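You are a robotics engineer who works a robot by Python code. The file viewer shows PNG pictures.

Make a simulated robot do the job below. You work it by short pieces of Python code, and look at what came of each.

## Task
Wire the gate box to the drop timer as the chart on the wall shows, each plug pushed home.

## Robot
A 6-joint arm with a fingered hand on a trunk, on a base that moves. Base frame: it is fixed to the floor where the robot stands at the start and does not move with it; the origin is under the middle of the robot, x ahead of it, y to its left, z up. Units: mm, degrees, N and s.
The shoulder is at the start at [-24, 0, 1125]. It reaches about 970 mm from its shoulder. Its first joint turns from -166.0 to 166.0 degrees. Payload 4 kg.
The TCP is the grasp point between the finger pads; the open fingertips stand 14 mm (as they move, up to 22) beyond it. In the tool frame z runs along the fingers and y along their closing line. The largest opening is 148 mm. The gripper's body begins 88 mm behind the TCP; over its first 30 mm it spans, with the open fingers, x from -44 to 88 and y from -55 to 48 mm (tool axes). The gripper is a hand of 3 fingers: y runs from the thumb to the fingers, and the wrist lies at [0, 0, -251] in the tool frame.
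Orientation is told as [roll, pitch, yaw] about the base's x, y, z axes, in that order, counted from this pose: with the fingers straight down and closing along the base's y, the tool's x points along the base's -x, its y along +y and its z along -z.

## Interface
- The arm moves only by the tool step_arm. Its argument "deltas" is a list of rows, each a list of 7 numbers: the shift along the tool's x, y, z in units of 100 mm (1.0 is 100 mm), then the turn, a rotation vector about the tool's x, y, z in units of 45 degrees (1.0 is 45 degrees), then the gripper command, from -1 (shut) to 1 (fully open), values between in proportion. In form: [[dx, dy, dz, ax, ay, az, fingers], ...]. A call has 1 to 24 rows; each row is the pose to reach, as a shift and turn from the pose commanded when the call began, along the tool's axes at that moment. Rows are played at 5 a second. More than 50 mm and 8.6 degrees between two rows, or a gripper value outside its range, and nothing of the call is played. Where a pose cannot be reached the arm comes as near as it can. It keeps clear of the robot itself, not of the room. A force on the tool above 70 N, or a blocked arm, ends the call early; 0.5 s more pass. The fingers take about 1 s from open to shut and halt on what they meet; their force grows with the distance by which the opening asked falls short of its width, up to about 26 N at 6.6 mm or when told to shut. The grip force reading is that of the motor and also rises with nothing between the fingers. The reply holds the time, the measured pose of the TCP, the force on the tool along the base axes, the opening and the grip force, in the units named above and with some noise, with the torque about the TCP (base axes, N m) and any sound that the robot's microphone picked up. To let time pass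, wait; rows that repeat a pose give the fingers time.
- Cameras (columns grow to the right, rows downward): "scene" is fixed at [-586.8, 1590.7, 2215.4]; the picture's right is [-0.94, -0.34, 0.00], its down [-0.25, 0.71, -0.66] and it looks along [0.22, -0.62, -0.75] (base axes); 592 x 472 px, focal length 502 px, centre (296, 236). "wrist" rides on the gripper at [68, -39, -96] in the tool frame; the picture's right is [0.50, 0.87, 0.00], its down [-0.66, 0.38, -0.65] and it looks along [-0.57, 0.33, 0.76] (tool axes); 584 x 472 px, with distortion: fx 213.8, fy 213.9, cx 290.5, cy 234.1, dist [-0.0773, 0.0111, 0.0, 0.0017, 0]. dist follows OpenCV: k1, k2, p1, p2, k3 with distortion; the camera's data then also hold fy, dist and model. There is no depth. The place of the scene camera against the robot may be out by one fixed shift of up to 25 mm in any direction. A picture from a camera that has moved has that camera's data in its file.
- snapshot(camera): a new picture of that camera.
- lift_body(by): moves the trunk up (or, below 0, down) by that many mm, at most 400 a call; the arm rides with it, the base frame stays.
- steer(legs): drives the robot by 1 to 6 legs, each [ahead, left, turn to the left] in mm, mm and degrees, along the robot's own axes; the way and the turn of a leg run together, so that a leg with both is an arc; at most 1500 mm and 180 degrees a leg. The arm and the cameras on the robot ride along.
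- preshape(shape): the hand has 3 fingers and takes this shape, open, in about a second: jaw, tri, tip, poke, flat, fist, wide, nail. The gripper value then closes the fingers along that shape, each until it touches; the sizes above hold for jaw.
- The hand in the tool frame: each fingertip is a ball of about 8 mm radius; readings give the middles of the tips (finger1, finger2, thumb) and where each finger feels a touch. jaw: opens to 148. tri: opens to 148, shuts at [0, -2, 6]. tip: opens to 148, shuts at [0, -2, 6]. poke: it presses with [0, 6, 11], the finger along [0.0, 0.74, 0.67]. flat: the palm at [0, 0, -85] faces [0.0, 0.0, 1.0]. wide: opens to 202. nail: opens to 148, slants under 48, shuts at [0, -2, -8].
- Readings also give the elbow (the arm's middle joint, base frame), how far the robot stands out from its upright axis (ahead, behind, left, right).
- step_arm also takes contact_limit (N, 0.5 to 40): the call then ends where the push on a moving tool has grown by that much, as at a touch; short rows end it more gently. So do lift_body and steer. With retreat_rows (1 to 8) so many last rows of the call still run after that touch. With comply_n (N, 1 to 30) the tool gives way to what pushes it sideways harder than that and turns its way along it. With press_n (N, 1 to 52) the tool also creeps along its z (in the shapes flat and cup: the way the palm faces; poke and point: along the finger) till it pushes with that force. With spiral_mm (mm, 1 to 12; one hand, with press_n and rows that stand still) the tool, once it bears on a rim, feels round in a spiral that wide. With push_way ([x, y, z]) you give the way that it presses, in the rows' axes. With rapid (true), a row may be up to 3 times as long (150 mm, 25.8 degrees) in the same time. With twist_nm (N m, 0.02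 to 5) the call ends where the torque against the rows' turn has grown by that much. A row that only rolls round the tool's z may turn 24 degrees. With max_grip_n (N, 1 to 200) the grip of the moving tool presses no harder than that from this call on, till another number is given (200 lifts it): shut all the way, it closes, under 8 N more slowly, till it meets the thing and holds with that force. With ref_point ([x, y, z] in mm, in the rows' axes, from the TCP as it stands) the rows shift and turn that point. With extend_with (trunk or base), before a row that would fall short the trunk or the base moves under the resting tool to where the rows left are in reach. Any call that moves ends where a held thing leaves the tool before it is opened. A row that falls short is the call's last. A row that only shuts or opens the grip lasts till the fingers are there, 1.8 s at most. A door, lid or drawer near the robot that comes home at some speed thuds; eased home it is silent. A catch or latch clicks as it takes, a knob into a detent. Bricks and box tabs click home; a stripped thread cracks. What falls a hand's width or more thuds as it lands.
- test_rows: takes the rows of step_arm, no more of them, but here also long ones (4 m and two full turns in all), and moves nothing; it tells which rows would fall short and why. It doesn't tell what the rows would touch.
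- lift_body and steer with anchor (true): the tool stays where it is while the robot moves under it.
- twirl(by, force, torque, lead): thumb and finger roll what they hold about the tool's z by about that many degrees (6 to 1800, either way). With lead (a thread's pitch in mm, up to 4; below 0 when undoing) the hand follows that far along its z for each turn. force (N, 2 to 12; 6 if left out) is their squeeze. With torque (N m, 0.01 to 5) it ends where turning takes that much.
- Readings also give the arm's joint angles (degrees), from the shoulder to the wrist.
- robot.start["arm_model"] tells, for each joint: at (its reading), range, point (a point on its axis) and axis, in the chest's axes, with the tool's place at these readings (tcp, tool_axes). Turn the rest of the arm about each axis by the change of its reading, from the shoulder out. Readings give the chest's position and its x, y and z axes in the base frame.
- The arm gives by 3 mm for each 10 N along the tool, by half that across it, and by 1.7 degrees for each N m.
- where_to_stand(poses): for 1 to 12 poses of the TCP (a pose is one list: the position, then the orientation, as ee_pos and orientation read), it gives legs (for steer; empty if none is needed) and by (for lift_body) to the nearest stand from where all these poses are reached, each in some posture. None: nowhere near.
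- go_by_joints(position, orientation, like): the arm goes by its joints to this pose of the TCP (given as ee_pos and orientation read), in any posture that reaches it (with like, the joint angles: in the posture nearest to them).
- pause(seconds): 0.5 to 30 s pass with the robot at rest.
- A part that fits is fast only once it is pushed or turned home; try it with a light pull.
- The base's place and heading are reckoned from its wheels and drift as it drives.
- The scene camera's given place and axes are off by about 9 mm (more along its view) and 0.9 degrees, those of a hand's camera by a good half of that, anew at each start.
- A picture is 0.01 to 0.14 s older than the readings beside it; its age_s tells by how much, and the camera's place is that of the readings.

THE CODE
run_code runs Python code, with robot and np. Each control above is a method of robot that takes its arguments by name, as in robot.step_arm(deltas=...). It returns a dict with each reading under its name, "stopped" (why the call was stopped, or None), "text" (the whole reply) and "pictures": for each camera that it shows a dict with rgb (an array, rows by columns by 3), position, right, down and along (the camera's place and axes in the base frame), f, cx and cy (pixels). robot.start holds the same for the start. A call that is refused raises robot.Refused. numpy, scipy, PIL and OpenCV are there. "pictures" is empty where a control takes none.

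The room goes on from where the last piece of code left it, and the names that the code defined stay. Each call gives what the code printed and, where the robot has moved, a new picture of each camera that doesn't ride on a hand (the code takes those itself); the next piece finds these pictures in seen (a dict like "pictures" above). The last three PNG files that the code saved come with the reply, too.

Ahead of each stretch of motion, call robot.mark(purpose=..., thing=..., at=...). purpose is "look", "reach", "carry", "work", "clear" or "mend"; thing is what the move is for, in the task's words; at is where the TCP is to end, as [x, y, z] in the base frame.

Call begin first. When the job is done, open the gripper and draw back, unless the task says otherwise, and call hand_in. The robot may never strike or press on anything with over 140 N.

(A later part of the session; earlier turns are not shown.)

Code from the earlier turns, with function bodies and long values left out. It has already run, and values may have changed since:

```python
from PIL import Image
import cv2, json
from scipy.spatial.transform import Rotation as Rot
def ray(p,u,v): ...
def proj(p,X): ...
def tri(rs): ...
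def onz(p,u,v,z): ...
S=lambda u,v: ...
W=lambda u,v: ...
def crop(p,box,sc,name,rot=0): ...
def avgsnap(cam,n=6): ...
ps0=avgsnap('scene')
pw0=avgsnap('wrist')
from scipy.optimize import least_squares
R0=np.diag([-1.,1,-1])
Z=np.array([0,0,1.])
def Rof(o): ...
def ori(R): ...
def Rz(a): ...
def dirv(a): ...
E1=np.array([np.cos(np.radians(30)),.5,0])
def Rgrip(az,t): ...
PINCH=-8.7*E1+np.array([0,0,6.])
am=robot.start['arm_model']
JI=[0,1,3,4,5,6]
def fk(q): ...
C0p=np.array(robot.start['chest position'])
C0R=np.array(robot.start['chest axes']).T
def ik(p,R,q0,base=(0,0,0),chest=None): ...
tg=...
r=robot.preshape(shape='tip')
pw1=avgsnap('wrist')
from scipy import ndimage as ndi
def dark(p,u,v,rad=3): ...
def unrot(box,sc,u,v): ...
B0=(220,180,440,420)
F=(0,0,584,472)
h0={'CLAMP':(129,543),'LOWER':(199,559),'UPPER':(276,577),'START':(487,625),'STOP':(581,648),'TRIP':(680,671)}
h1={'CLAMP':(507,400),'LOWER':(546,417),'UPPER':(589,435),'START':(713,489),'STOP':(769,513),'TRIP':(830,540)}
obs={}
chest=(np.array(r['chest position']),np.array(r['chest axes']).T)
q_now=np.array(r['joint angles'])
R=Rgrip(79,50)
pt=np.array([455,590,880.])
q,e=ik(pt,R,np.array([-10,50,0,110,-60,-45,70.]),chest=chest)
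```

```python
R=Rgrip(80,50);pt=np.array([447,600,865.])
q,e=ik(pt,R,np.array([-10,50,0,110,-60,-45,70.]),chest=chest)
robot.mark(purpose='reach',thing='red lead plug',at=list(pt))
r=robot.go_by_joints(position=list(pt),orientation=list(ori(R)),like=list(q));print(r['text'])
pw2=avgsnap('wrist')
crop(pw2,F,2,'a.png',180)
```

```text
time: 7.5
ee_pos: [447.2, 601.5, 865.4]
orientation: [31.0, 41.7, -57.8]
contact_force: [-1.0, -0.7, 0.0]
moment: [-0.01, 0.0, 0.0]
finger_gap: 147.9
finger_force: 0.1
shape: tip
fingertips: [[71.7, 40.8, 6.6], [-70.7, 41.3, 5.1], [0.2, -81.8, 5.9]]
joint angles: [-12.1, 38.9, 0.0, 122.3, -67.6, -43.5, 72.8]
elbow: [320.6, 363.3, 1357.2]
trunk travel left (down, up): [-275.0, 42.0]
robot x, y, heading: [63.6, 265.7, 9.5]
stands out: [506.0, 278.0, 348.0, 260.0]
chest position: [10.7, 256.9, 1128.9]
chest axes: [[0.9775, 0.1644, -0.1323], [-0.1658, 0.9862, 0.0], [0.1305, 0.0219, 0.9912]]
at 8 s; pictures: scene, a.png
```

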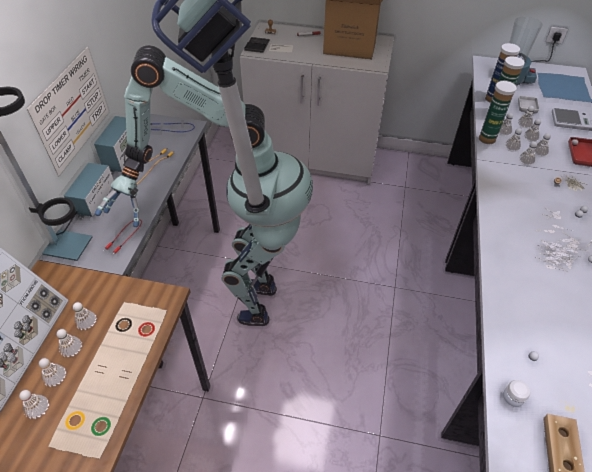

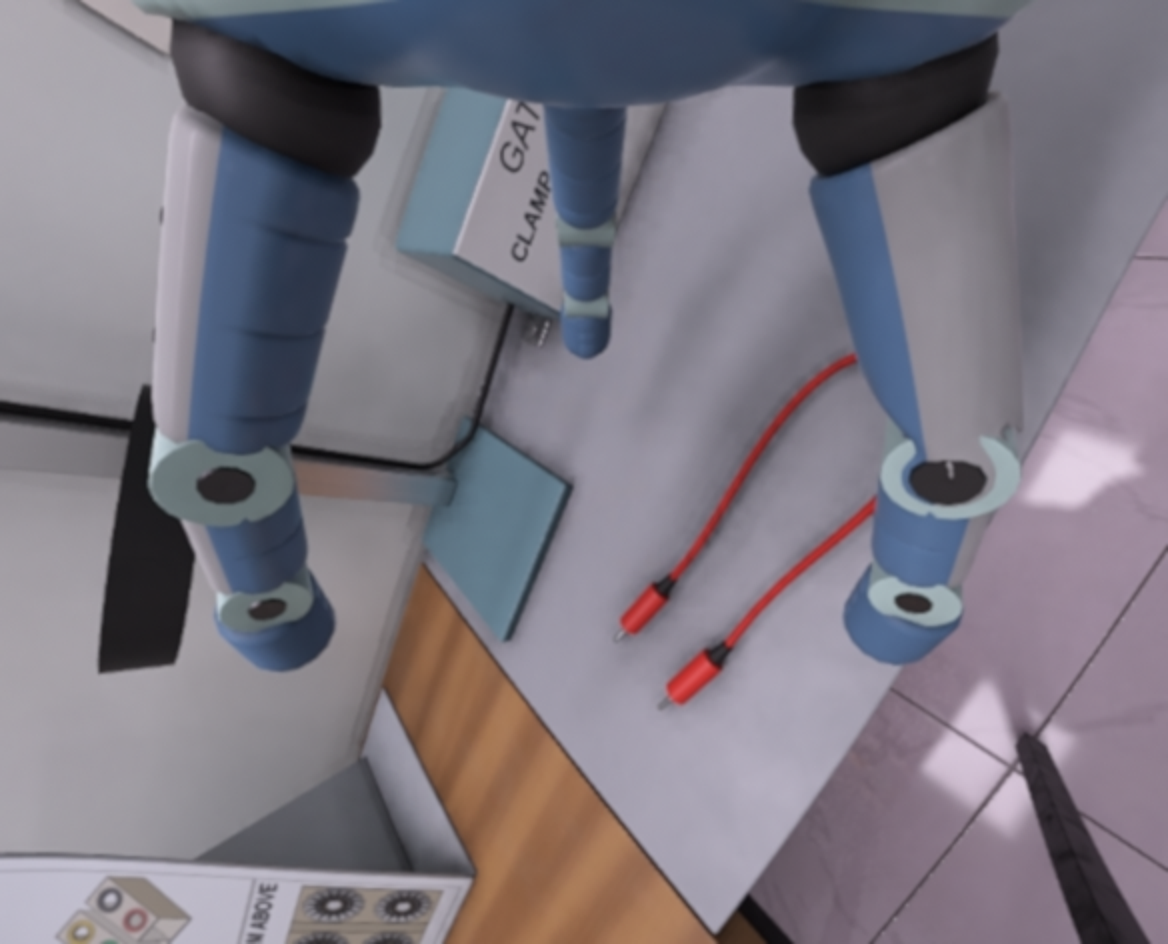

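```python
from PIL import ImageDraw
def pose(r): return np.array(r['ee_pos']),Rof(r['orientation'])
def look(n=6):
    L=[robot.snapshot(camera='wrist') for i in range(n)]
    P=[l['pictures']['wrist'] for l in L];p=dict(P[-1]);p['f32']=np.mean([l['rgb'] for l in P],0);p['rgb']=p['f32'].round().astype(np.uint8)
    for k in('position','right','down','along'): p[k]=np.mean([l[k] for l in P],0)
    if 'ee_pos' in L[-1]:
        p['tp']=np.mean([l['ee_pos'] for l in L],0);p['tR']=Rot.from_matrix([Rof(l['orientation']) for l in L]).mean().as_matrix();p['tips']=np.array(L[-1]['fingertips']);p['r']=L[-1]
    return p
pw2=look();print([k for k in pw2])
print(pw2['tR'].T@(pw2['position']-pw2['tp']),[pw2['tR'].T@pw2[k] for k in('right','down','along')])
def sphere_outline(p,c,rad,n=40):
    d=c-p['position'];D=np.linalg.norm(d);d/=D;a=np.cross(d,[0.3,0.2,1]);a/=np.linalg.norm(a);b=np.cross(d,a)
    th=np.linspace(0,2*np.pi,n);return proj(p,c-d*rad*rad/D+rad*np.sqrt(1-(rad/D)**2)*(np.outer(np.cos(th),a)+np.outer(np.sin(th),b)))
def show(p,box,sc,name,lines=(),pts=(),gamma=1):
    a=p['rgb'] if gamma==1 else (255*(p['rgb']/255.)**gamma).astype(np.uint8)
    box=[int(b) for b in box]
    im=Image.fromarray(a).crop(box);im=im.resize((im.width*sc,im.height*sc),Image.BICUBIC);d=ImageDraw.Draw(im)
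    T=lambda q:[((u-box[0]+.5)*sc-.5,(v-box[1]+.5)*sc-.5) for u,v in q]
    for l in lines: d.line(T(l),fill=(0,255,0),width=1)
    for u,v in T(pts): d.line([(u-5,v),(u+5,v)],fill=(0,255,255));d.line([(u,v-5),(u,v+5)],fill=(0,255,255))
    im.save(name)
def uncrop(box,sc,u,v): return box[0]+(u+.5)/sc-.5,box[1]+(v+.5)/sc-.5
show(pw2,(90,110,490,340),3,'a.png',[sphere_outline(pw2,pw2['tp']+pw2['tR']@t,8) for t in pw2['tips']])
show(pw2,(205,105,295,195),12,'b.png')
show(pw1,(390,225,450,275),16,'c.png')
```

```text
['position', 'right', 'down', 'along', 'f', 'cx', 'cy', 'fy', 'dist', 'model', 'age_s', 'rgb', 'f32']
Traceback (most recent call last):
  File "code8", line 12, in <module>
    print(pw2['tR'].T@(pw2['position']-pw2['tp']),[pw2['tR'].T@pw2[k] for k in('right','down','along')])
          ~~~^^^^^^
KeyError: 'tR'
at 8 s; pictures: none, as the robot has not moved
```

```python
L=[robot.snapshot(camera='wrist') for i in range(4)];print(L[0].keys(),L[0]['text'])
tp,tR=pose(r)
for l in L:
    p=l['pictures']['wrist'];print(p['position'],tR.T@(p['position']-tp),[(tR.T@p[k]).round(4).tolist() for k in('right','down','along')])
tp,tR=pose(robot.start);p=pw0;print(tR.T@(p['position']-tp),[(tR.T@p[k]).round(4).tolist() for k in('right','down','along')])
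def sphere_outline(p,c,rad,n=40):
    d=c-p['position'];D=np.linalg.norm(d);d/=D;a=np.cross(d,[0.3,0.2,1]);a/=np.linalg.norm(a);b=np.cross(d,a)
    th=np.linspace(0,2*np.pi,n);return proj(p,c-d*rad*rad/D+rad*np.sqrt(1-(rad/D)**2)*(np.outer(np.cos(th),a)+np.outer(np.sin(th),b)))
def show(p,box,sc,name,lines=(),pts=(),gamma=1):
    a=p['rgb'] if gamma==1 else (255*(p['rgb']/255.)**gamma).astype(np.uint8)
    box=[int(b) for b in box]
    im=Image.fromarray(a).crop(box);im=im.resize((im.width*sc,im.height*sc),Image.BICUBIC);d=ImageDraw.Draw(im)
    T=lambda q:[((u-box[0]+.5)*sc-.5,(v-box[1]+.5)*sc-.5) for u,v in q]
    for l in lines: d.line(T(l),fill=(0,255,0),width=1)
    for u,v in T(pts): d.line([(u-5,v),(u+5,v)],fill=(0,255,255));d.line([(u,v-5),(u,v+5)],fill=(0,255,255))
    im.save(name)
def uncrop(box,sc,u,v): return box[0]+(u+.5)/sc-.5,box[1]+(v+.5)/sc-.5
tp,tR=pose(r)
show(pw2,(90,110,490,340),3,'a.png',[sphere_outline(pw2,tp+tR@np.array(t),8) for t in r['fingertips']])
show(pw2,(205,105,295,195),12,'b.png')
show(pw1,(165,100,225,160),16,'c.png')
```

```text
dict_keys(['stopped', 'text', 'taken', 'pictures']) taken
[372.2 563.8 954.7] [ 65.43 -40.04 -95.59] [[0.5001, 0.8659, 0.0009], [-0.6551, 0.3791, -0.6535], [-0.5661, 0.3263, 0.757]]
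[372.2 563.8 954.7] [ 65.43 -40.04 -95.59] [[0.5001, 0.8659, 0.0009], [-0.6551, 0.3791, -0.6535], [-0.5661, 0.3263, 0.757]]
[372.2 563.8 954.7] [ 65.43 -40.04 -95.59] [[0.5001, 0.8659, 0.0009], [-0.6551, 0.3791, -0.6535], [-0.5661, 0.3263, 0.757]]
[372.2 563.8 954.7] [ 65.43 -40.04 -95.59] [[0.5001, 0.8659, 0.0009], [-0.6551, 0.3791, -0.6535], [-0.5661, 0.3263, 0.757]]
[ 67.93 -38.8  -95.66] [[0.5005, 0.8657, 0.002], [-0.6528, 0.3789, -0.656], [-0.5686, 0.327, 0.7548]]
at 8 s; pictures: a.png, b.png, c.png
```

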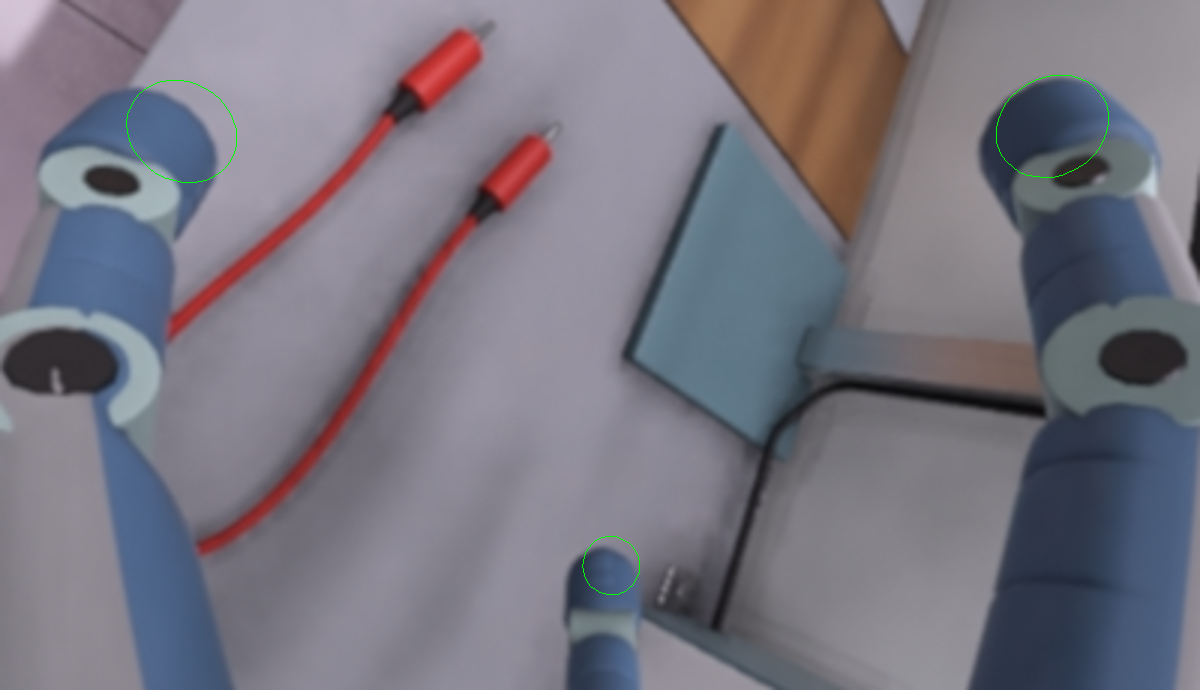

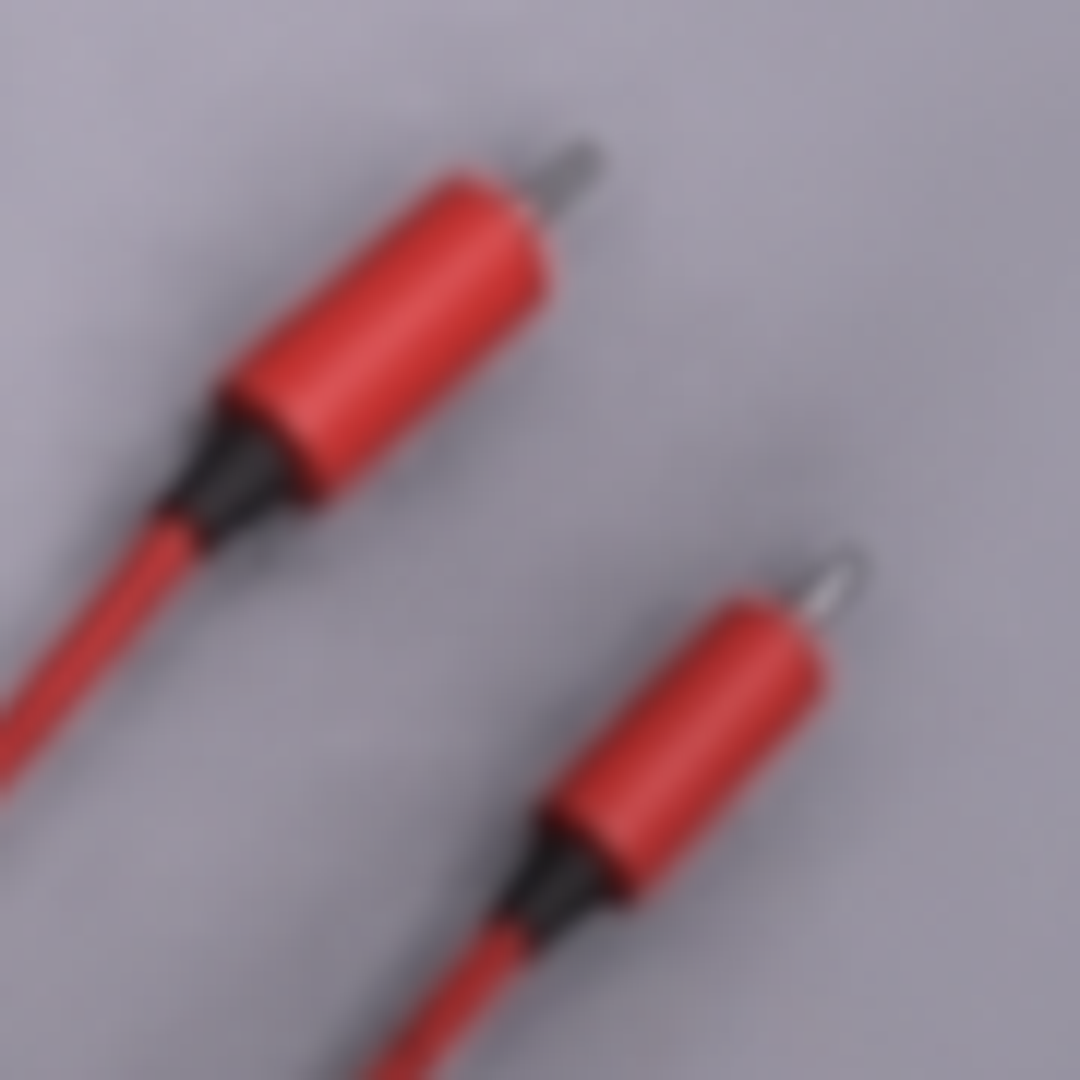

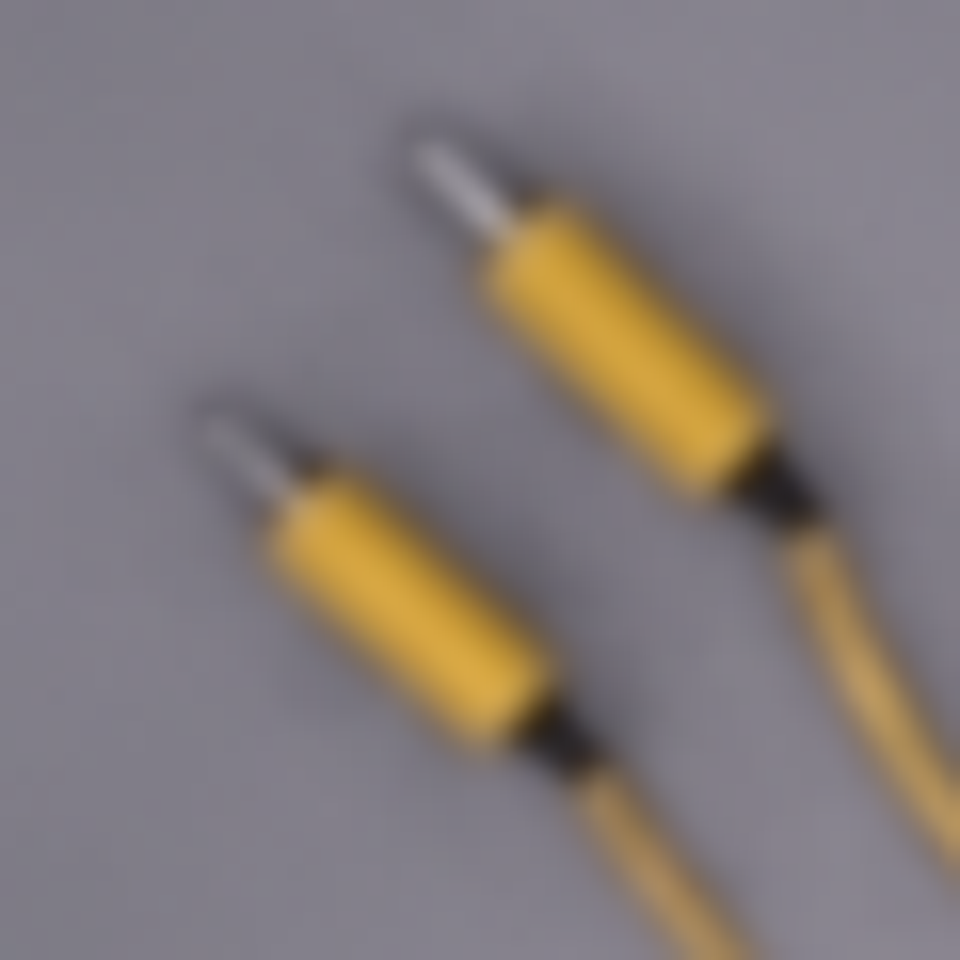

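```python
CAMp=np.array([67.55,-39.0,-95.7]);_al=np.array([-0.5661,0.3268,0.7568]);_al/=np.linalg.norm(_al);_ri=np.array([.5,np.sqrt(.75),0]);_al-=_ri*(_al@_ri)
CAMR=np.stack([_ri,np.cross(_al,_ri),_al],1)
def camR(p):
    u,_,vt=np.linalg.svd(np.stack([p['right'],p['down'],p['along']],1));return u@vt
def toolpose(p):
    R=camR(p)@CAMR.T;return p['position']-R@CAMp,R
HE=np.zeros(6)
def cor(p,he=None):
    he=HE if he is None else he
    q=dict(p);tp,tR=toolpose(p);Rc=tR@Rot.from_rotvec(np.radians(he[3:])).as_matrix()@CAMR
    q['position']=tp+tR@(CAMp+he[:3]);q['right'],q['down'],q['along']=Rc.T;return q
print(toolpose(pw2)[0],ori(toolpose(pw2)[1]),ori(Rgrip(80,50)),toolpose(pw0)[0],toolpose(pw1)[0])
from scipy.spatial import ConvexHull
def cyl_outline(p,c,d,L,a,n=48):
    e1=np.cross(d,[0.01,0.02,1]);e1/=np.linalg.norm(e1);e2=np.cross(d,e1);th=np.linspace(0,2*np.pi,n,endpoint=False)
    ring=a*(np.outer(np.cos(th),e1)+np.outer(np.sin(th),e2))
    q=proj(p,np.r_[c+d*L/2+ring,c-d*L/2+ring]);h=ConvexHull(q);return q[np.r_[h.vertices,h.vertices[0]]],h.equations
def chroma(p,col):
    a=p.get('f32',p['rgb']).astype(float);R_,G_,B_=a[...,0],a[...,1],a[...,2]
    return {'red':R_-(G_+B_)/2,'yellow':(R_+G_)/2-B_,'blue':B_-(R_+G_)/2}[col]
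def contour(p,col,seed,thr=None,opn=0,up=4):
    c=chroma(p,col);u,v=map(int,np.round(seed))
    if thr is None: thr=0.45*c[v-2:v+3,u-2:u+3].max()
    x0,y0=max(u-70,0),max(v-70,0);cu=cv2.resize(c[y0:v+70,x0:u+70],None,fx=up,fy=up,interpolation=cv2.INTER_CUBIC)
    m=cu>thr
    if opn: m=cv2.morphologyEx(m.astype(np.uint8),cv2.MORPH_OPEN,cv2.getStructuringElement(cv2.MORPH_ELLIPSE,(opn*up+1,)*2))>0
    lab,n=ndi.label(m);m=ndi.binary_fill_holes(lab==lab[(v-y0)*up+up//2,(u-x0)*up+up//2])
    cs=max(cv2.findContours(m.astype(np.uint8),cv2.RETR_EXTERNAL,cv2.CHAIN_APPROX_NONE)[0],key=len)[::2,0]
    return (cs+.5)/up-.5+[x0,y0]
def dvec(az,el): return np.cos(np.radians(el))*dirv(az)+np.sin(np.radians(el))*Z
def sd(p,c,d,L,a,pts):
    _,eq=cyl_outline(p,c,d,L,a);return (pts@eq[:,:2].T+eq[:,2]).max(1)
cA2=contour(pw2,'red',uncrop((205,105),12,690,750));cB2=contour(pw2,'red',uncrop((205,105),12,390,340))
cA1=contour(pw1,'red',unrot(F,2,346,432),opn=3);cB1=contour(pw1,'red',unrot(F,2,316,448),opn=3)
for nm,c2,c1,x0 in(('A',cA2,cA1,[455,672,770]),('B',cB2,cB1,[415,676,770])):
    f=lambda x:np.r_[sd(pw2,x[:3],dirv(x[3]),x[4],x[5],c2),sd(pw1,x[:3],dirv(x[3]),x[4],x[5],c1)]
    s=least_squares(f,x0+[80,30,7],loss='soft_l1',f_scale=.5);print(nm,s.x,np.abs(s.fun).mean())
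    for z in(765,770):
        f=lambda x:sd(pw2,np.r_[x[:2],z],dirv(x[2]),x[3],x[4],c2)
        s=least_squares(f,x0[:2]+[80,30,7],loss='soft_l1',f_scale=.5);print('  z',z,s.x,np.abs(s.fun).mean())
for nm,sdd,x0 in(('y1',(630,350),[536,116]),('y2',(415,610),[499,123])):
    c=contour(pw1,'yellow',uncrop((165,100),16,*sdd),opn=3)
    f=lambda x:sd(pw1,np.r_[x[:2],770],dirv(x[2]),x[3],x[4],c)
    s=least_squares(f,x0+[-100,30,7],loss='soft_l1',f_scale=.5);print(nm,s.x,np.abs(s.fun).mean())
print(onz(pw2,*uncrop((205,105),12,595,150),770),onz(pw2,*uncrop((205,105),12,862,552),770),onz(pw1,*uncrop((165,100),16,415,135),770))
tp,tR=toolpose(pw2)
show(pw2,(90,110,490,340),3,'a.png',[sphere_outline(pw2,tp+tR@np.array(t),8) for t in r['fingertips']]+[cA2,cB2])
```

```text
[447.06 600.07 863.47] [ 30.95  41.68 -57.79] [ 30.79  41.56 -58.07] [ 333.04  -91.88 1047.5 ] [ 408.    230.04 1046.96]
A [452.53 666.02 770.31  81.67  23.11   5.51] 0.2577416499009913
  z 765 [454.81 668.93  81.79  23.68   5.69] 0.15613569457135926
  z 770 [486.71 939.7   82.85 574.58   5.41] 0.6410523621797479
B [412.84 668.65 775.52  81.48  22.23   5.39] 0.2441420781834663
  z 765 [415.21 674.79  81.55  23.61   5.72] 0.20221016529773322
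  z 770 [399.3  592.34  79.73 184.98  -5.42] 0.7318552036287562
y1 [ 448.74  152.73 -124.42    0.    104.32] 2.6033954062959745
y2 [815.39 134.76 -19.8   74.23 423.32] 2.766582296565176
[417.58 696.48 770.  ] [455.96 691.2  770.  ] [494.09  97.37 770.  ]
at 8 s; pictures: a.png
```

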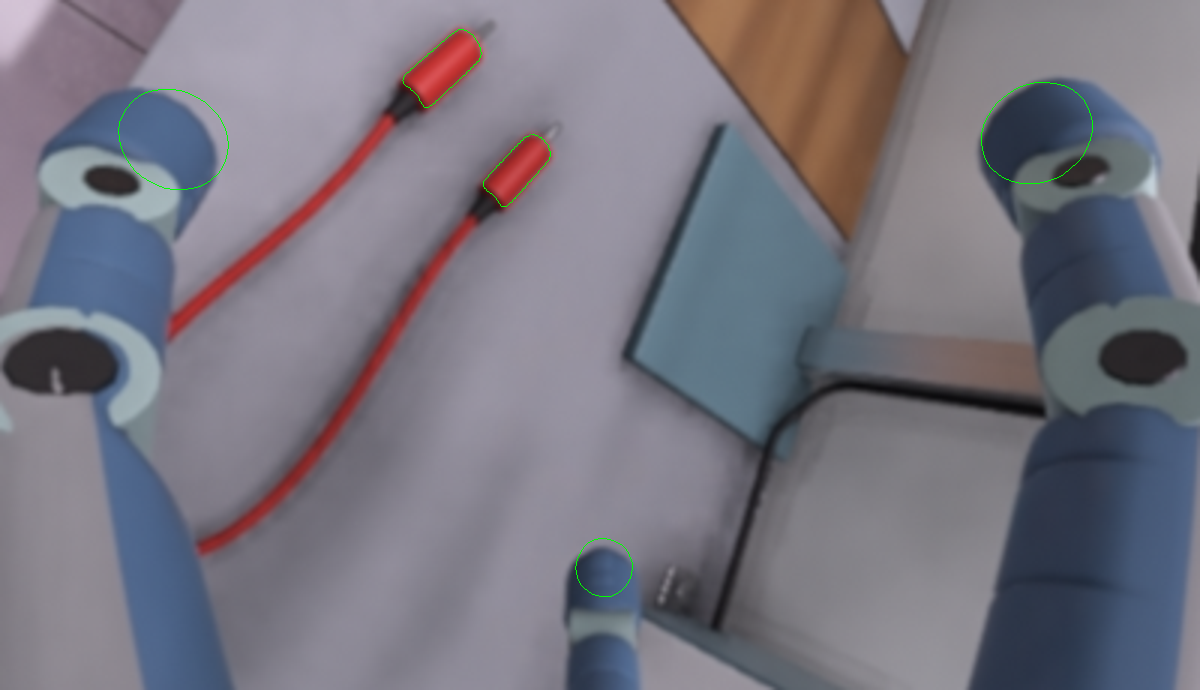

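```python
from scipy.spatial.transform import Slerp
from scipy.interpolate import PchipInterpolator, CubicSpline
def cur(): return toolpose(robot.snapshot(camera='wrist')['pictures']['wrist'])
gv=lambda gap:float(np.clip(gap/74-1,-1,1))
GAP=148.
def rows_to(poses,gaps,start=None):
    p0,Rr=cur() if start is None else start
    return [[*map(float,Rr.T@(p-p0)/100),*map(float,np.degrees(Rot.from_matrix(Rr.T@R).as_rotvec())/45),gv(g)] for (p,R),g in zip(poses,gaps)]
def path(way,speed=36,turn=6.5,nmin=2):
    p0,Rr=cur();Ps=np.array([p0]+[w[0] for w in way]);Rs=Rot.from_matrix([Rr]+[w[1] for w in way])
    seg=[max(np.linalg.norm(Ps[i+1]-Ps[i])/speed,np.degrees((Rs[i].inv()*Rs[i+1]).magnitude())/turn,1e-3) for i in range(len(way))]
    T=np.r_[0,np.cumsum(seg)];n=max(nmin,int(np.ceil(T[-1]*1.12+.6)))
    tt=np.linspace(0,1,400);a=min(.45,1.5/n);v=np.minimum(1,np.minimum(tt,1-tt)/a+.15);s=np.cumsum(v);s=(s-s[0])/(s[-1]-s[0])
    ts=np.clip(np.interp(np.arange(1,n+1)/n,tt,s)*T[-1],0,T[-1])
    pp=PchipInterpolator(T,Ps)(ts);rr=Slerp(T,Rs)(ts).as_matrix()
    return list(zip(pp,rr)),ts/T[-1],(p0,Rr)
def brief(r):
    print(' | '.join(l for l in r['text'].split('\n') if not l.startswith(('elbow','trunk','robot x','stands','chest','shape'))))
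def go(way,gap=None,gspan=(0,1),speed=36,turn=6.5,nmin=2,test=False,**kw):
    global GAP,r
    poses,fr,st=path(way,speed,turn,nmin);g1=GAP if gap is None else gap
    gaps=GAP+(g1-GAP)*np.clip((fr-gspan[0])/(gspan[1]-gspan[0]),0,1)
    rows=rows_to(poses,gaps,st)
    if test: print(len(rows),robot.test_rows(deltas=rows)['text']);return poses
    r=robot.step_arm(deltas=rows,**kw);GAP=g1;brief(r);return r
def pinch(rr): return -rr/2*E1+np.array([0,0,6.])
TILT=55
cA=np.array([453.3,667.,768.5]);azA=81.7
R=Rgrip(azA,TILT);pp=cA-7.5*dirv(azA)+[0,0,24]-8*dirv(azA);pt=pp-R@pinch(15.6)
robot.mark(purpose='reach',thing='red lead plug',at=list(pt))
go([(pt,R)],gap=28,gspan=(0,.8),nmin=6)
pw3=look();tp,tR=toolpose(pw3);print(tp-pt)
show(pw3,(170,130,410,370),5,'a.png',[sphere_outline(pw3,tp+tR@np.array(t),8) for t in r['fingertips']]+[cyl_outline(pw3,cA,dirv(azA),23.3,5.5)[0]])
crop(pw3,F,2,'b.png')
crop(avgsnap('scene'),(80,150,180,270),10,'c.png')
```

```text
time: 9.2 | ee_pos: [451.2, 652.5, 804.1] | orientation: [35.4, 45.0, -53.3] | contact_force: [0.5, -0.6, -0.9] | moment: [-0.01, -0.03, 0.02] | finger_gap: 60.6 | finger_force: 0.0 | fingertips: [[28.9, 16.7, 6.3], [-29.0, 17.0, 5.9], [0.3, -44.4, 6.3]] | joint angles: [-16.1, 51.6, 0.0, 113.5, -60.3, -48.9, 66.7] | joints allow a turn about the tool's z of: [100.0, -240.0]
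[-0.54  1.59  1.53]
at 10 s; pictures: scene, a.png, b.png, c.png
```

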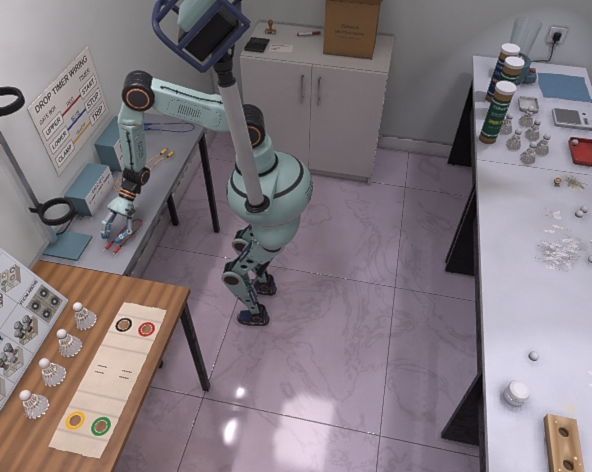

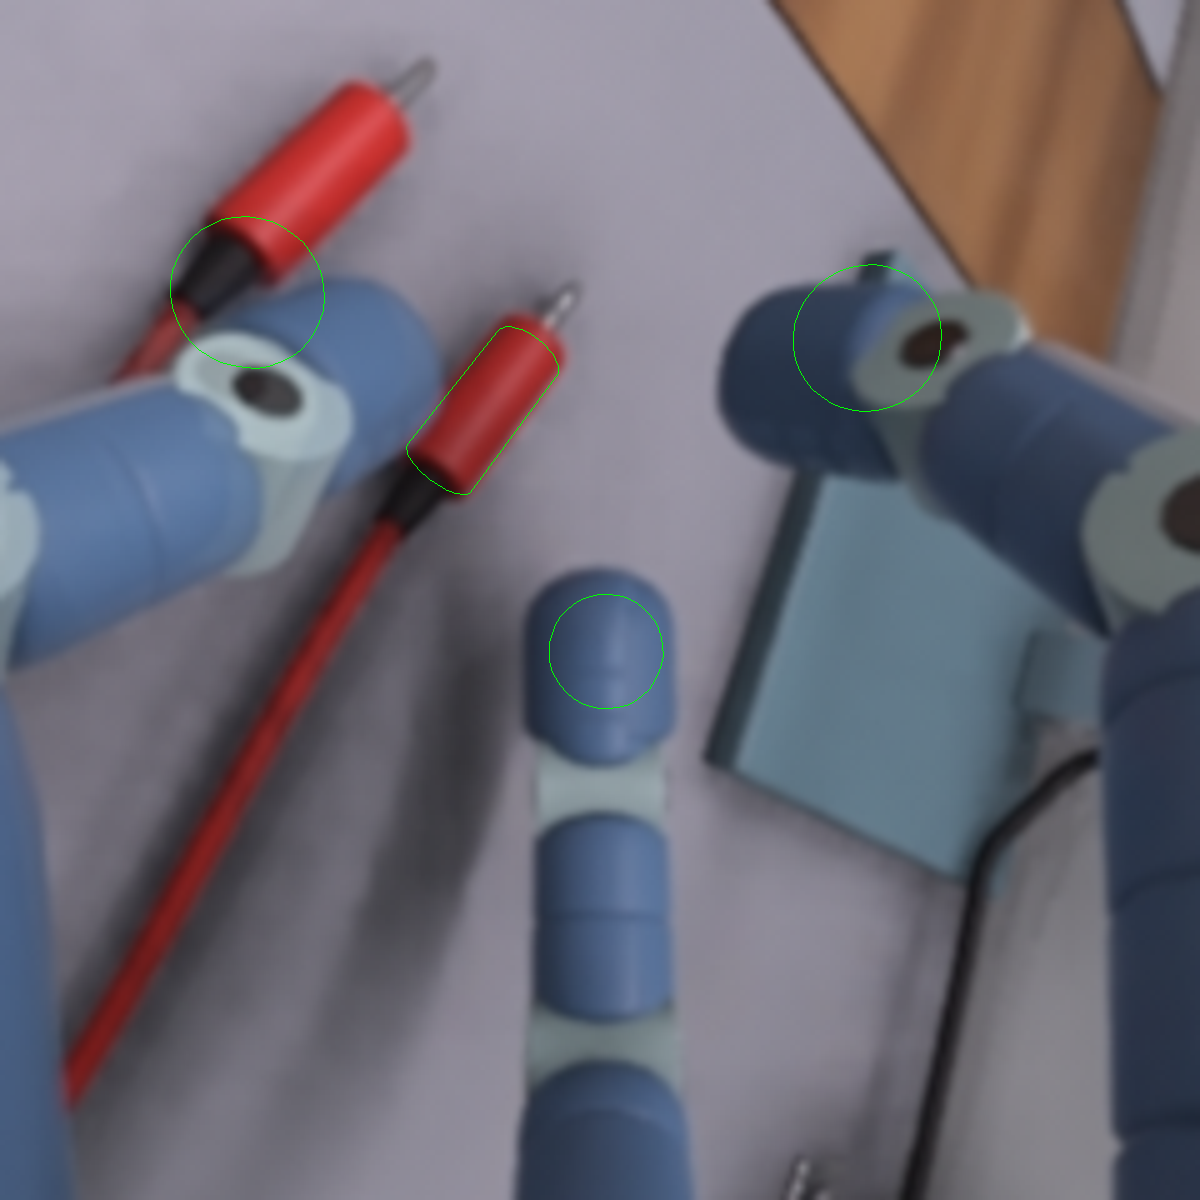

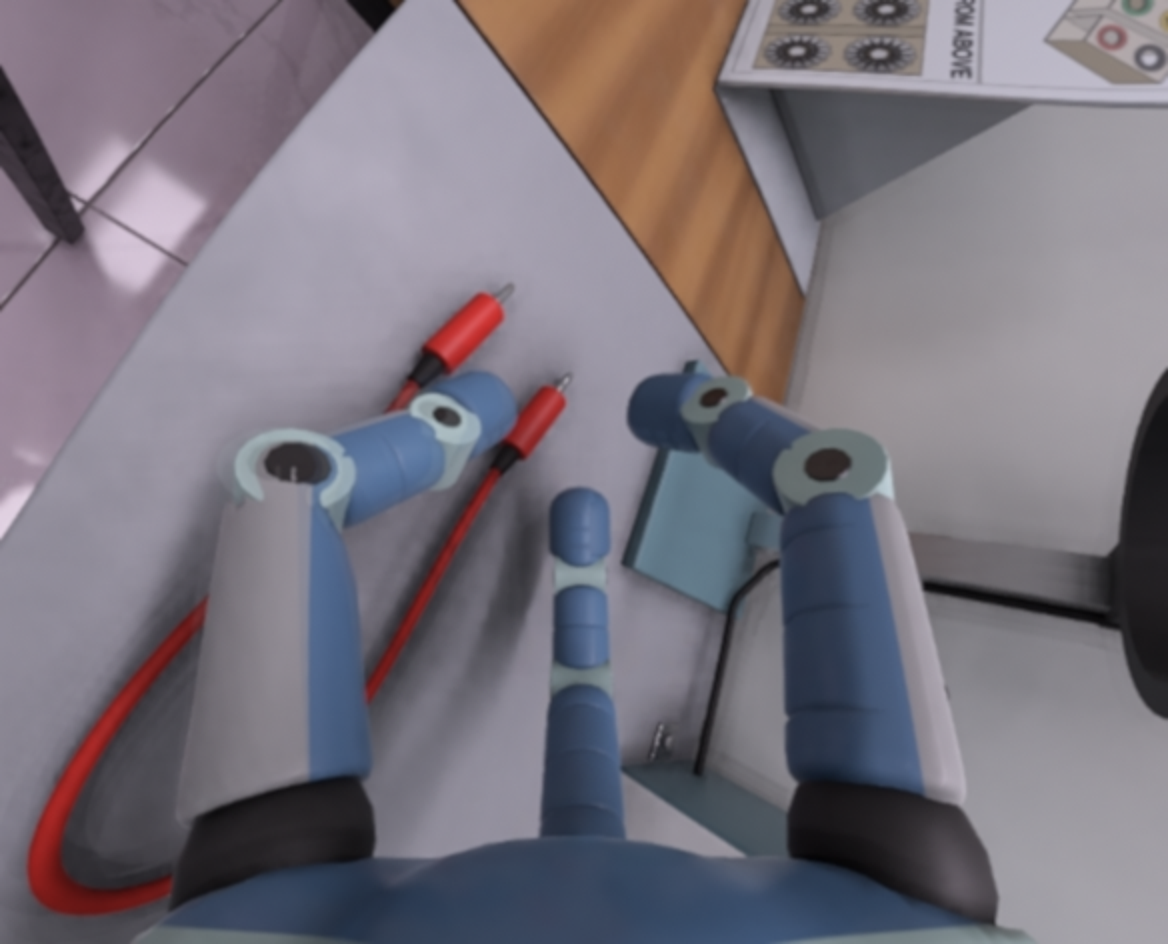

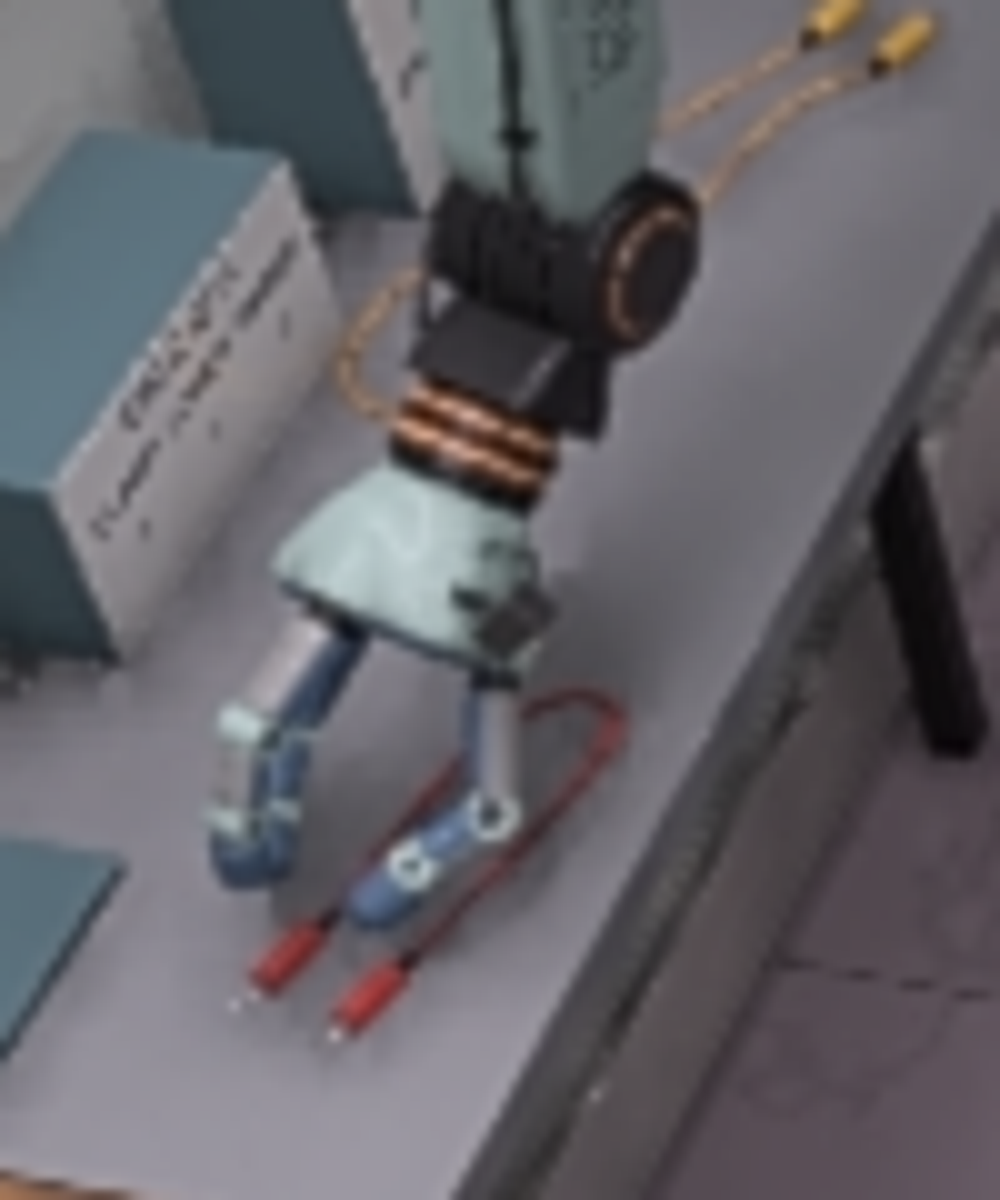

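```python
r=robot.pause(seconds=0.5);brief(r)
pw3=look();tp,tR=toolpose(pw3);print(tp-pt)
show(pw3,(170,130,410,370),5,'a.png',[sphere_outline(pw3,tp+tR@np.array(t),8) for t in r['fingertips']],gamma=.8)
cA3=contour(pw3,'red',uncrop((170,130),5,490,410));cB3=contour(pw3,'red',uncrop((170,130),5,310,180))
for nm,c3,c2,c1,x0 in(('A',cA3,cA2,cA1,[455,672,770]),('B',cB3,cB2,cB1,[415,676,770])):
    f=lambda x:np.r_[sd(pw2,x[:3],dirv(x[3]),x[4],x[5],c2),sd(pw3,x[:3],dirv(x[3]),x[4],x[5],c3)]
    s=least_squares(f,x0+[80,23,5.5],loss='soft_l1',f_scale=.5);print(nm,s.x,np.abs(s.fun).mean())
```

```text
time: 10.1 | ee_pos: [451.4, 652.8, 803.8] | orientation: [35.3, 44.9, -53.3] | contact_force: [-0.1, 0.4, 0.2] | mean force: [0.39, 0.21, -0.09] | moment: [0.04, -0.02, -0.01] | finger_gap: 27.1 | finger_force: 0.0 | fingertips: [[12.5, 6.2, 2.5], [-12.5, 6.7, 2.4], [0.5, -18.2, 3.5]] | joint angles: [-16.1, 51.6, 0.0, 113.4, -60.3, -48.9, 66.7]
[-0.54  1.58  1.63]
A [2559.36 2366.46  820.32   39.04 5550.67    6.59] 3.6135512158833585
B [415.7  676.92 764.2   81.54  25.15   5.84] 0.4372932070151242
at 10 s; pictures: scene, a.png
```

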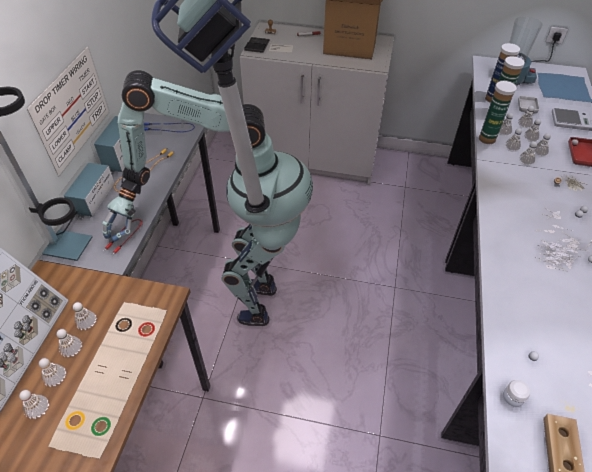

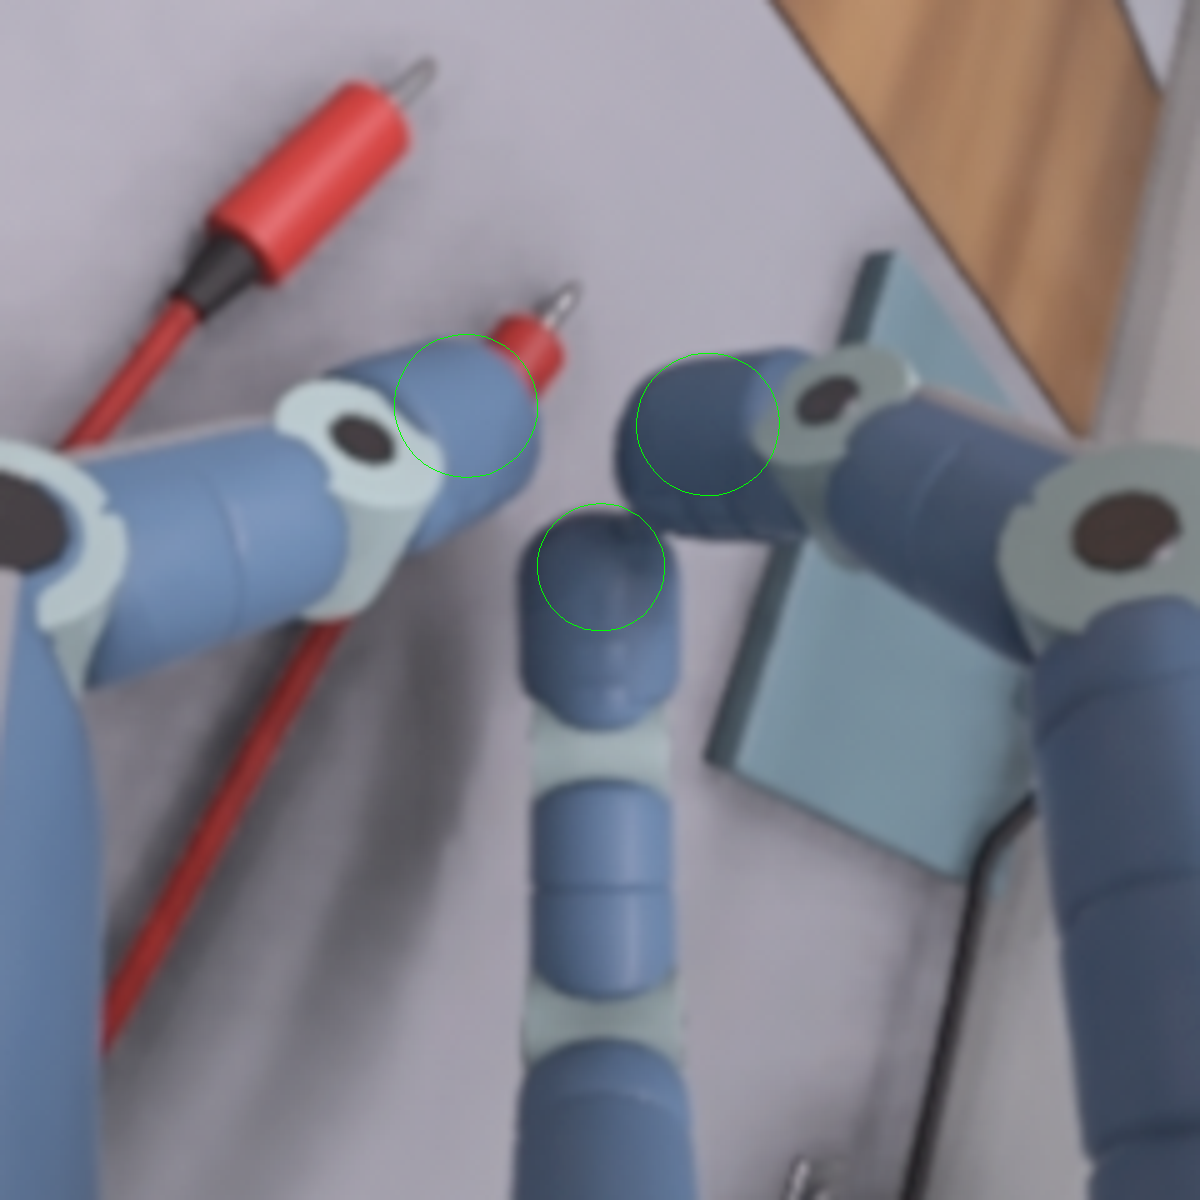

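```python
def free_pts(p,c,col,dmin=2.0):
    # drop contour points that border on a (blue) finger
    b=ndi.gaussian_filter(chroma(p,'blue'),.5);m=b>22
    dt=ndi.distance_transform_edt(~m);return c[ndi.map_coordinates(dt,c[:,::-1].T,order=1)>dmin+1]
cA3=contour(pw3,'red',uncrop((170,130),5,535,345));cA3f=free_pts(pw3,cA3,'red')
cB3f=free_pts(pw3,cB3,'red')
def f(x,he=np.zeros(6)):
    p2,p3=cor(pw2,he),cor(pw3,he);z,L,a=x[6:9]
    A=(np.r_[x[:2],z],dirv(x[2]),L,a);B=(np.r_[x[3:5],z],dirv(x[5]),L,a)
    return np.r_[sd(p2,*A,cA2),sd(p3,*A,cA3f),sd(p2,*B,cB2),sd(p3,*B,cB3f)]-x[9]
x0=[455,669,81.7,415.5,676,81.5,765,24,5.6,0]
s=least_squares(f,x0,loss='soft_l1',f_scale=.3,x_scale=1,method='trf',diff_step=None);print(s.x,np.abs(s.fun).mean())
s2=least_squares(lambda x:np.r_[f(x[:10],np.r_[0,0,0,x[10:]]),x[10:]*2],x0+[0,0,0],loss='soft_l1',f_scale=.3);print(s2.x,np.abs(s2.fun).mean())
x=s.x
show(pw3,(195,130,305,230),10,'a.png',[cyl_outline(pw3,np.r_[x[:2],x[6]],dirv(x[2]),x[7],x[8])[0],cyl_outline(pw3,np.r_[x[3:5],x[6]],dirv(x[5]),x[7],x[8])[0]])
# finger joints in the tool frame
pc=dict(pw3);pc['position']=CAMp;pc['right'],pc['down'],pc['along']=CAMR.T
def onplane(p,u,v,n,d0):
    o,d=ray(p,u,v);return o+d*(d0-o@n)/(d@n)
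nT=np.array([1.,0,0]);nF=np.array([.5,-np.sqrt(.75),0])
for w in(9,10.5):
  for nm,uv,n,e in[('thDIPc',uncrop((170,130),5,362,440),nT,np.array([0,-1.,0])),('thPIPc',uncrop((170,130),5,8,520),nT,np.array([0,-1.,0])),('f1DIPc',uncrop((170,130),5,826,400),nF,E1),('f1PIPc',uncrop((170,130),5,1126,530),nF,E1),
   ('thDIPo',uncrop((90,110),3,111,180),nT,np.array([0,-1.,0])),('thPIPo',uncrop((90,110),3,61,362),nT,np.array([0,-1.,0])),('f1DIPo',uncrop((90,110),3,1080,172),nF,E1),('f1PIPo',uncrop((90,110),3,1143,357),nF,E1)]:
    X=onplane(pc,*uv,n,w);print(w,nm,round(X@e,1),round(X[2],1))
```

```text
[455.16 670.06  80.46 415.5  676.49  81.55 764.85  25.74   6.18  -0.55] 0.4066349963321801
[453.78 672.99  81.43 414.47 678.73  81.56 768.94  24.4    6.    -0.43  -0.37   1.34  -0.02] 0.23602198668540214
9 thDIPc 29.7 -20.6
9 thPIPc 50.7 -43.5
9 f1DIPc 28.8 -13.8
9 f1PIPc 46.1 -41.9
9 thDIPo 77.2 -21.7
9 thPIPo 65.7 -50.8
9 f1DIPo 76.4 -18.8
9 f1PIPo 65.6 -50.0
10.5 thDIPc 29.9 -22.5
10.5 thPIPc 50.4 -44.9
10.5 f1DIPc 29.1 -15.9
10.5 f1PIPc 46.0 -43.3
10.5 thDIPo 76.2 -23.6
10.5 thPIPo 65.0 -51.9
10.5 f1DIPo 75.5 -20.8
10.5 f1PIPo 64.9 -51.2
at 10 s; pictures: a.png
```

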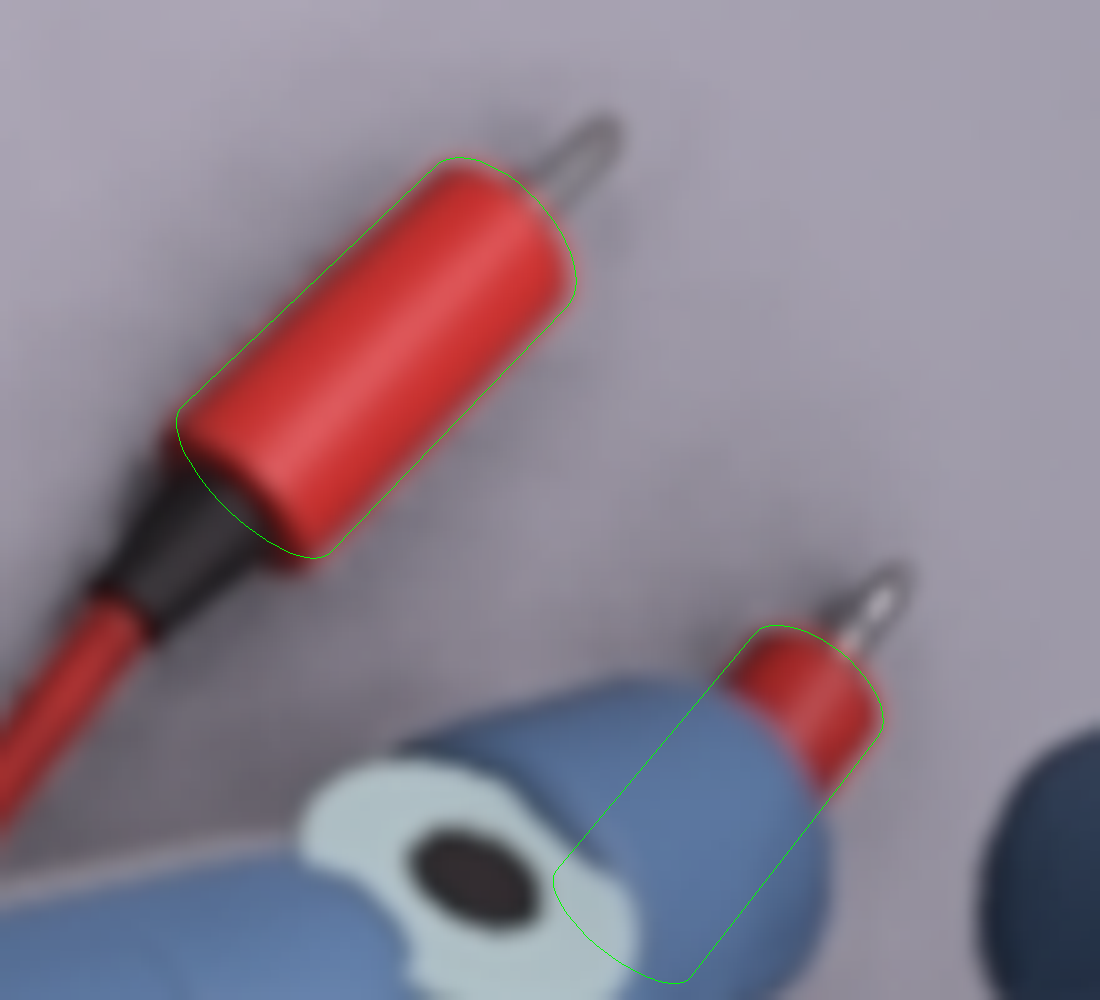

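```python
def free_pts(p,c,col,dmin=2.0,darkthr=None):
    a=p['f32'] if 'f32' in p else p['rgb'].astype(float)
    m=np.zeros(a.shape[:2],bool)
    if col!='blue': m|=ndi.gaussian_filter(chroma(p,'blue'),.5)>22
    m|=(a.max(2)<(darkthr or 70))
    dt=ndi.distance_transform_edt(~m);return c[ndi.map_coordinates(dt,c[:,::-1].T,order=1)>dmin+1]
cs=[free_pts(pw2,cA2,'red',1),free_pts(pw3,cA3,'red',1.5),free_pts(pw2,cB2,'red',1),free_pts(pw3,cB3,'red',1.5)]
def f(x,he=np.zeros(6)):
    p2,p3=cor(pw2,he),cor(pw3,he);z,L,a=x[6:9]
    A=(np.r_[x[:2],z],dirv(x[2]),L,a);B=(np.r_[x[3:5],z],dirv(x[5]),L,a)
    return np.r_[sd(p2,*A,cs[0]),sd(p3,*A,cs[1]),sd(p2,*B,cs[2]),sd(p3,*B,cs[3])]
x0=[455,669,81.7,415.5,676,81.5,765,25,5.6]
s=least_squares(f,x0,loss='soft_l1',f_scale=.3);print(s.x,np.abs(s.fun).mean())
s2=least_squares(lambda x:np.r_[f(x[:9],np.r_[0,0,0,x[9:]]),x[9:]*3],x0+[0,0,0],loss='soft_l1',f_scale=.3);print(s2.x,np.abs(s2.fun).mean())
for sx,he,nm in((s.x,np.zeros(6),'a.png'),(s2.x,np.r_[0,0,0,s2.x[9:]],'b.png')):
    x=sx;p3=cor(pw3,he)
    show(pw3,(195,130,305,230),10,nm,[cyl_outline(p3,np.r_[x[:2],x[6]],dirv(x[2]),x[7],x[8])[0],cyl_outline(p3,np.r_[x[3:5],x[6]],dirv(x[5]),x[7],x[8])[0]],pts=np.r_[cs[1][::6],cs[3][::6]])
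x=s.x
show(pw2,(205,105,295,195),12,'c.png',[cyl_outline(pw2,np.r_[x[:2],x[6]],dirv(x[2]),x[7],x[8])[0],cyl_outline(pw2,np.r_[x[3:5],x[6]],dirv(x[5]),x[7],x[8])[0]])
```

```text
[454.66 669.16  80.91 415.12 675.32  81.57 765.74  26.57   5.72] 0.31860963790893365
[452.81 672.12  81.72 413.79 677.86  81.65 770.26  25.04   5.63  -0.32   1.49  -0.04] 0.13631848784689762
at 10 s; pictures: a.png, b.png, c.png
```

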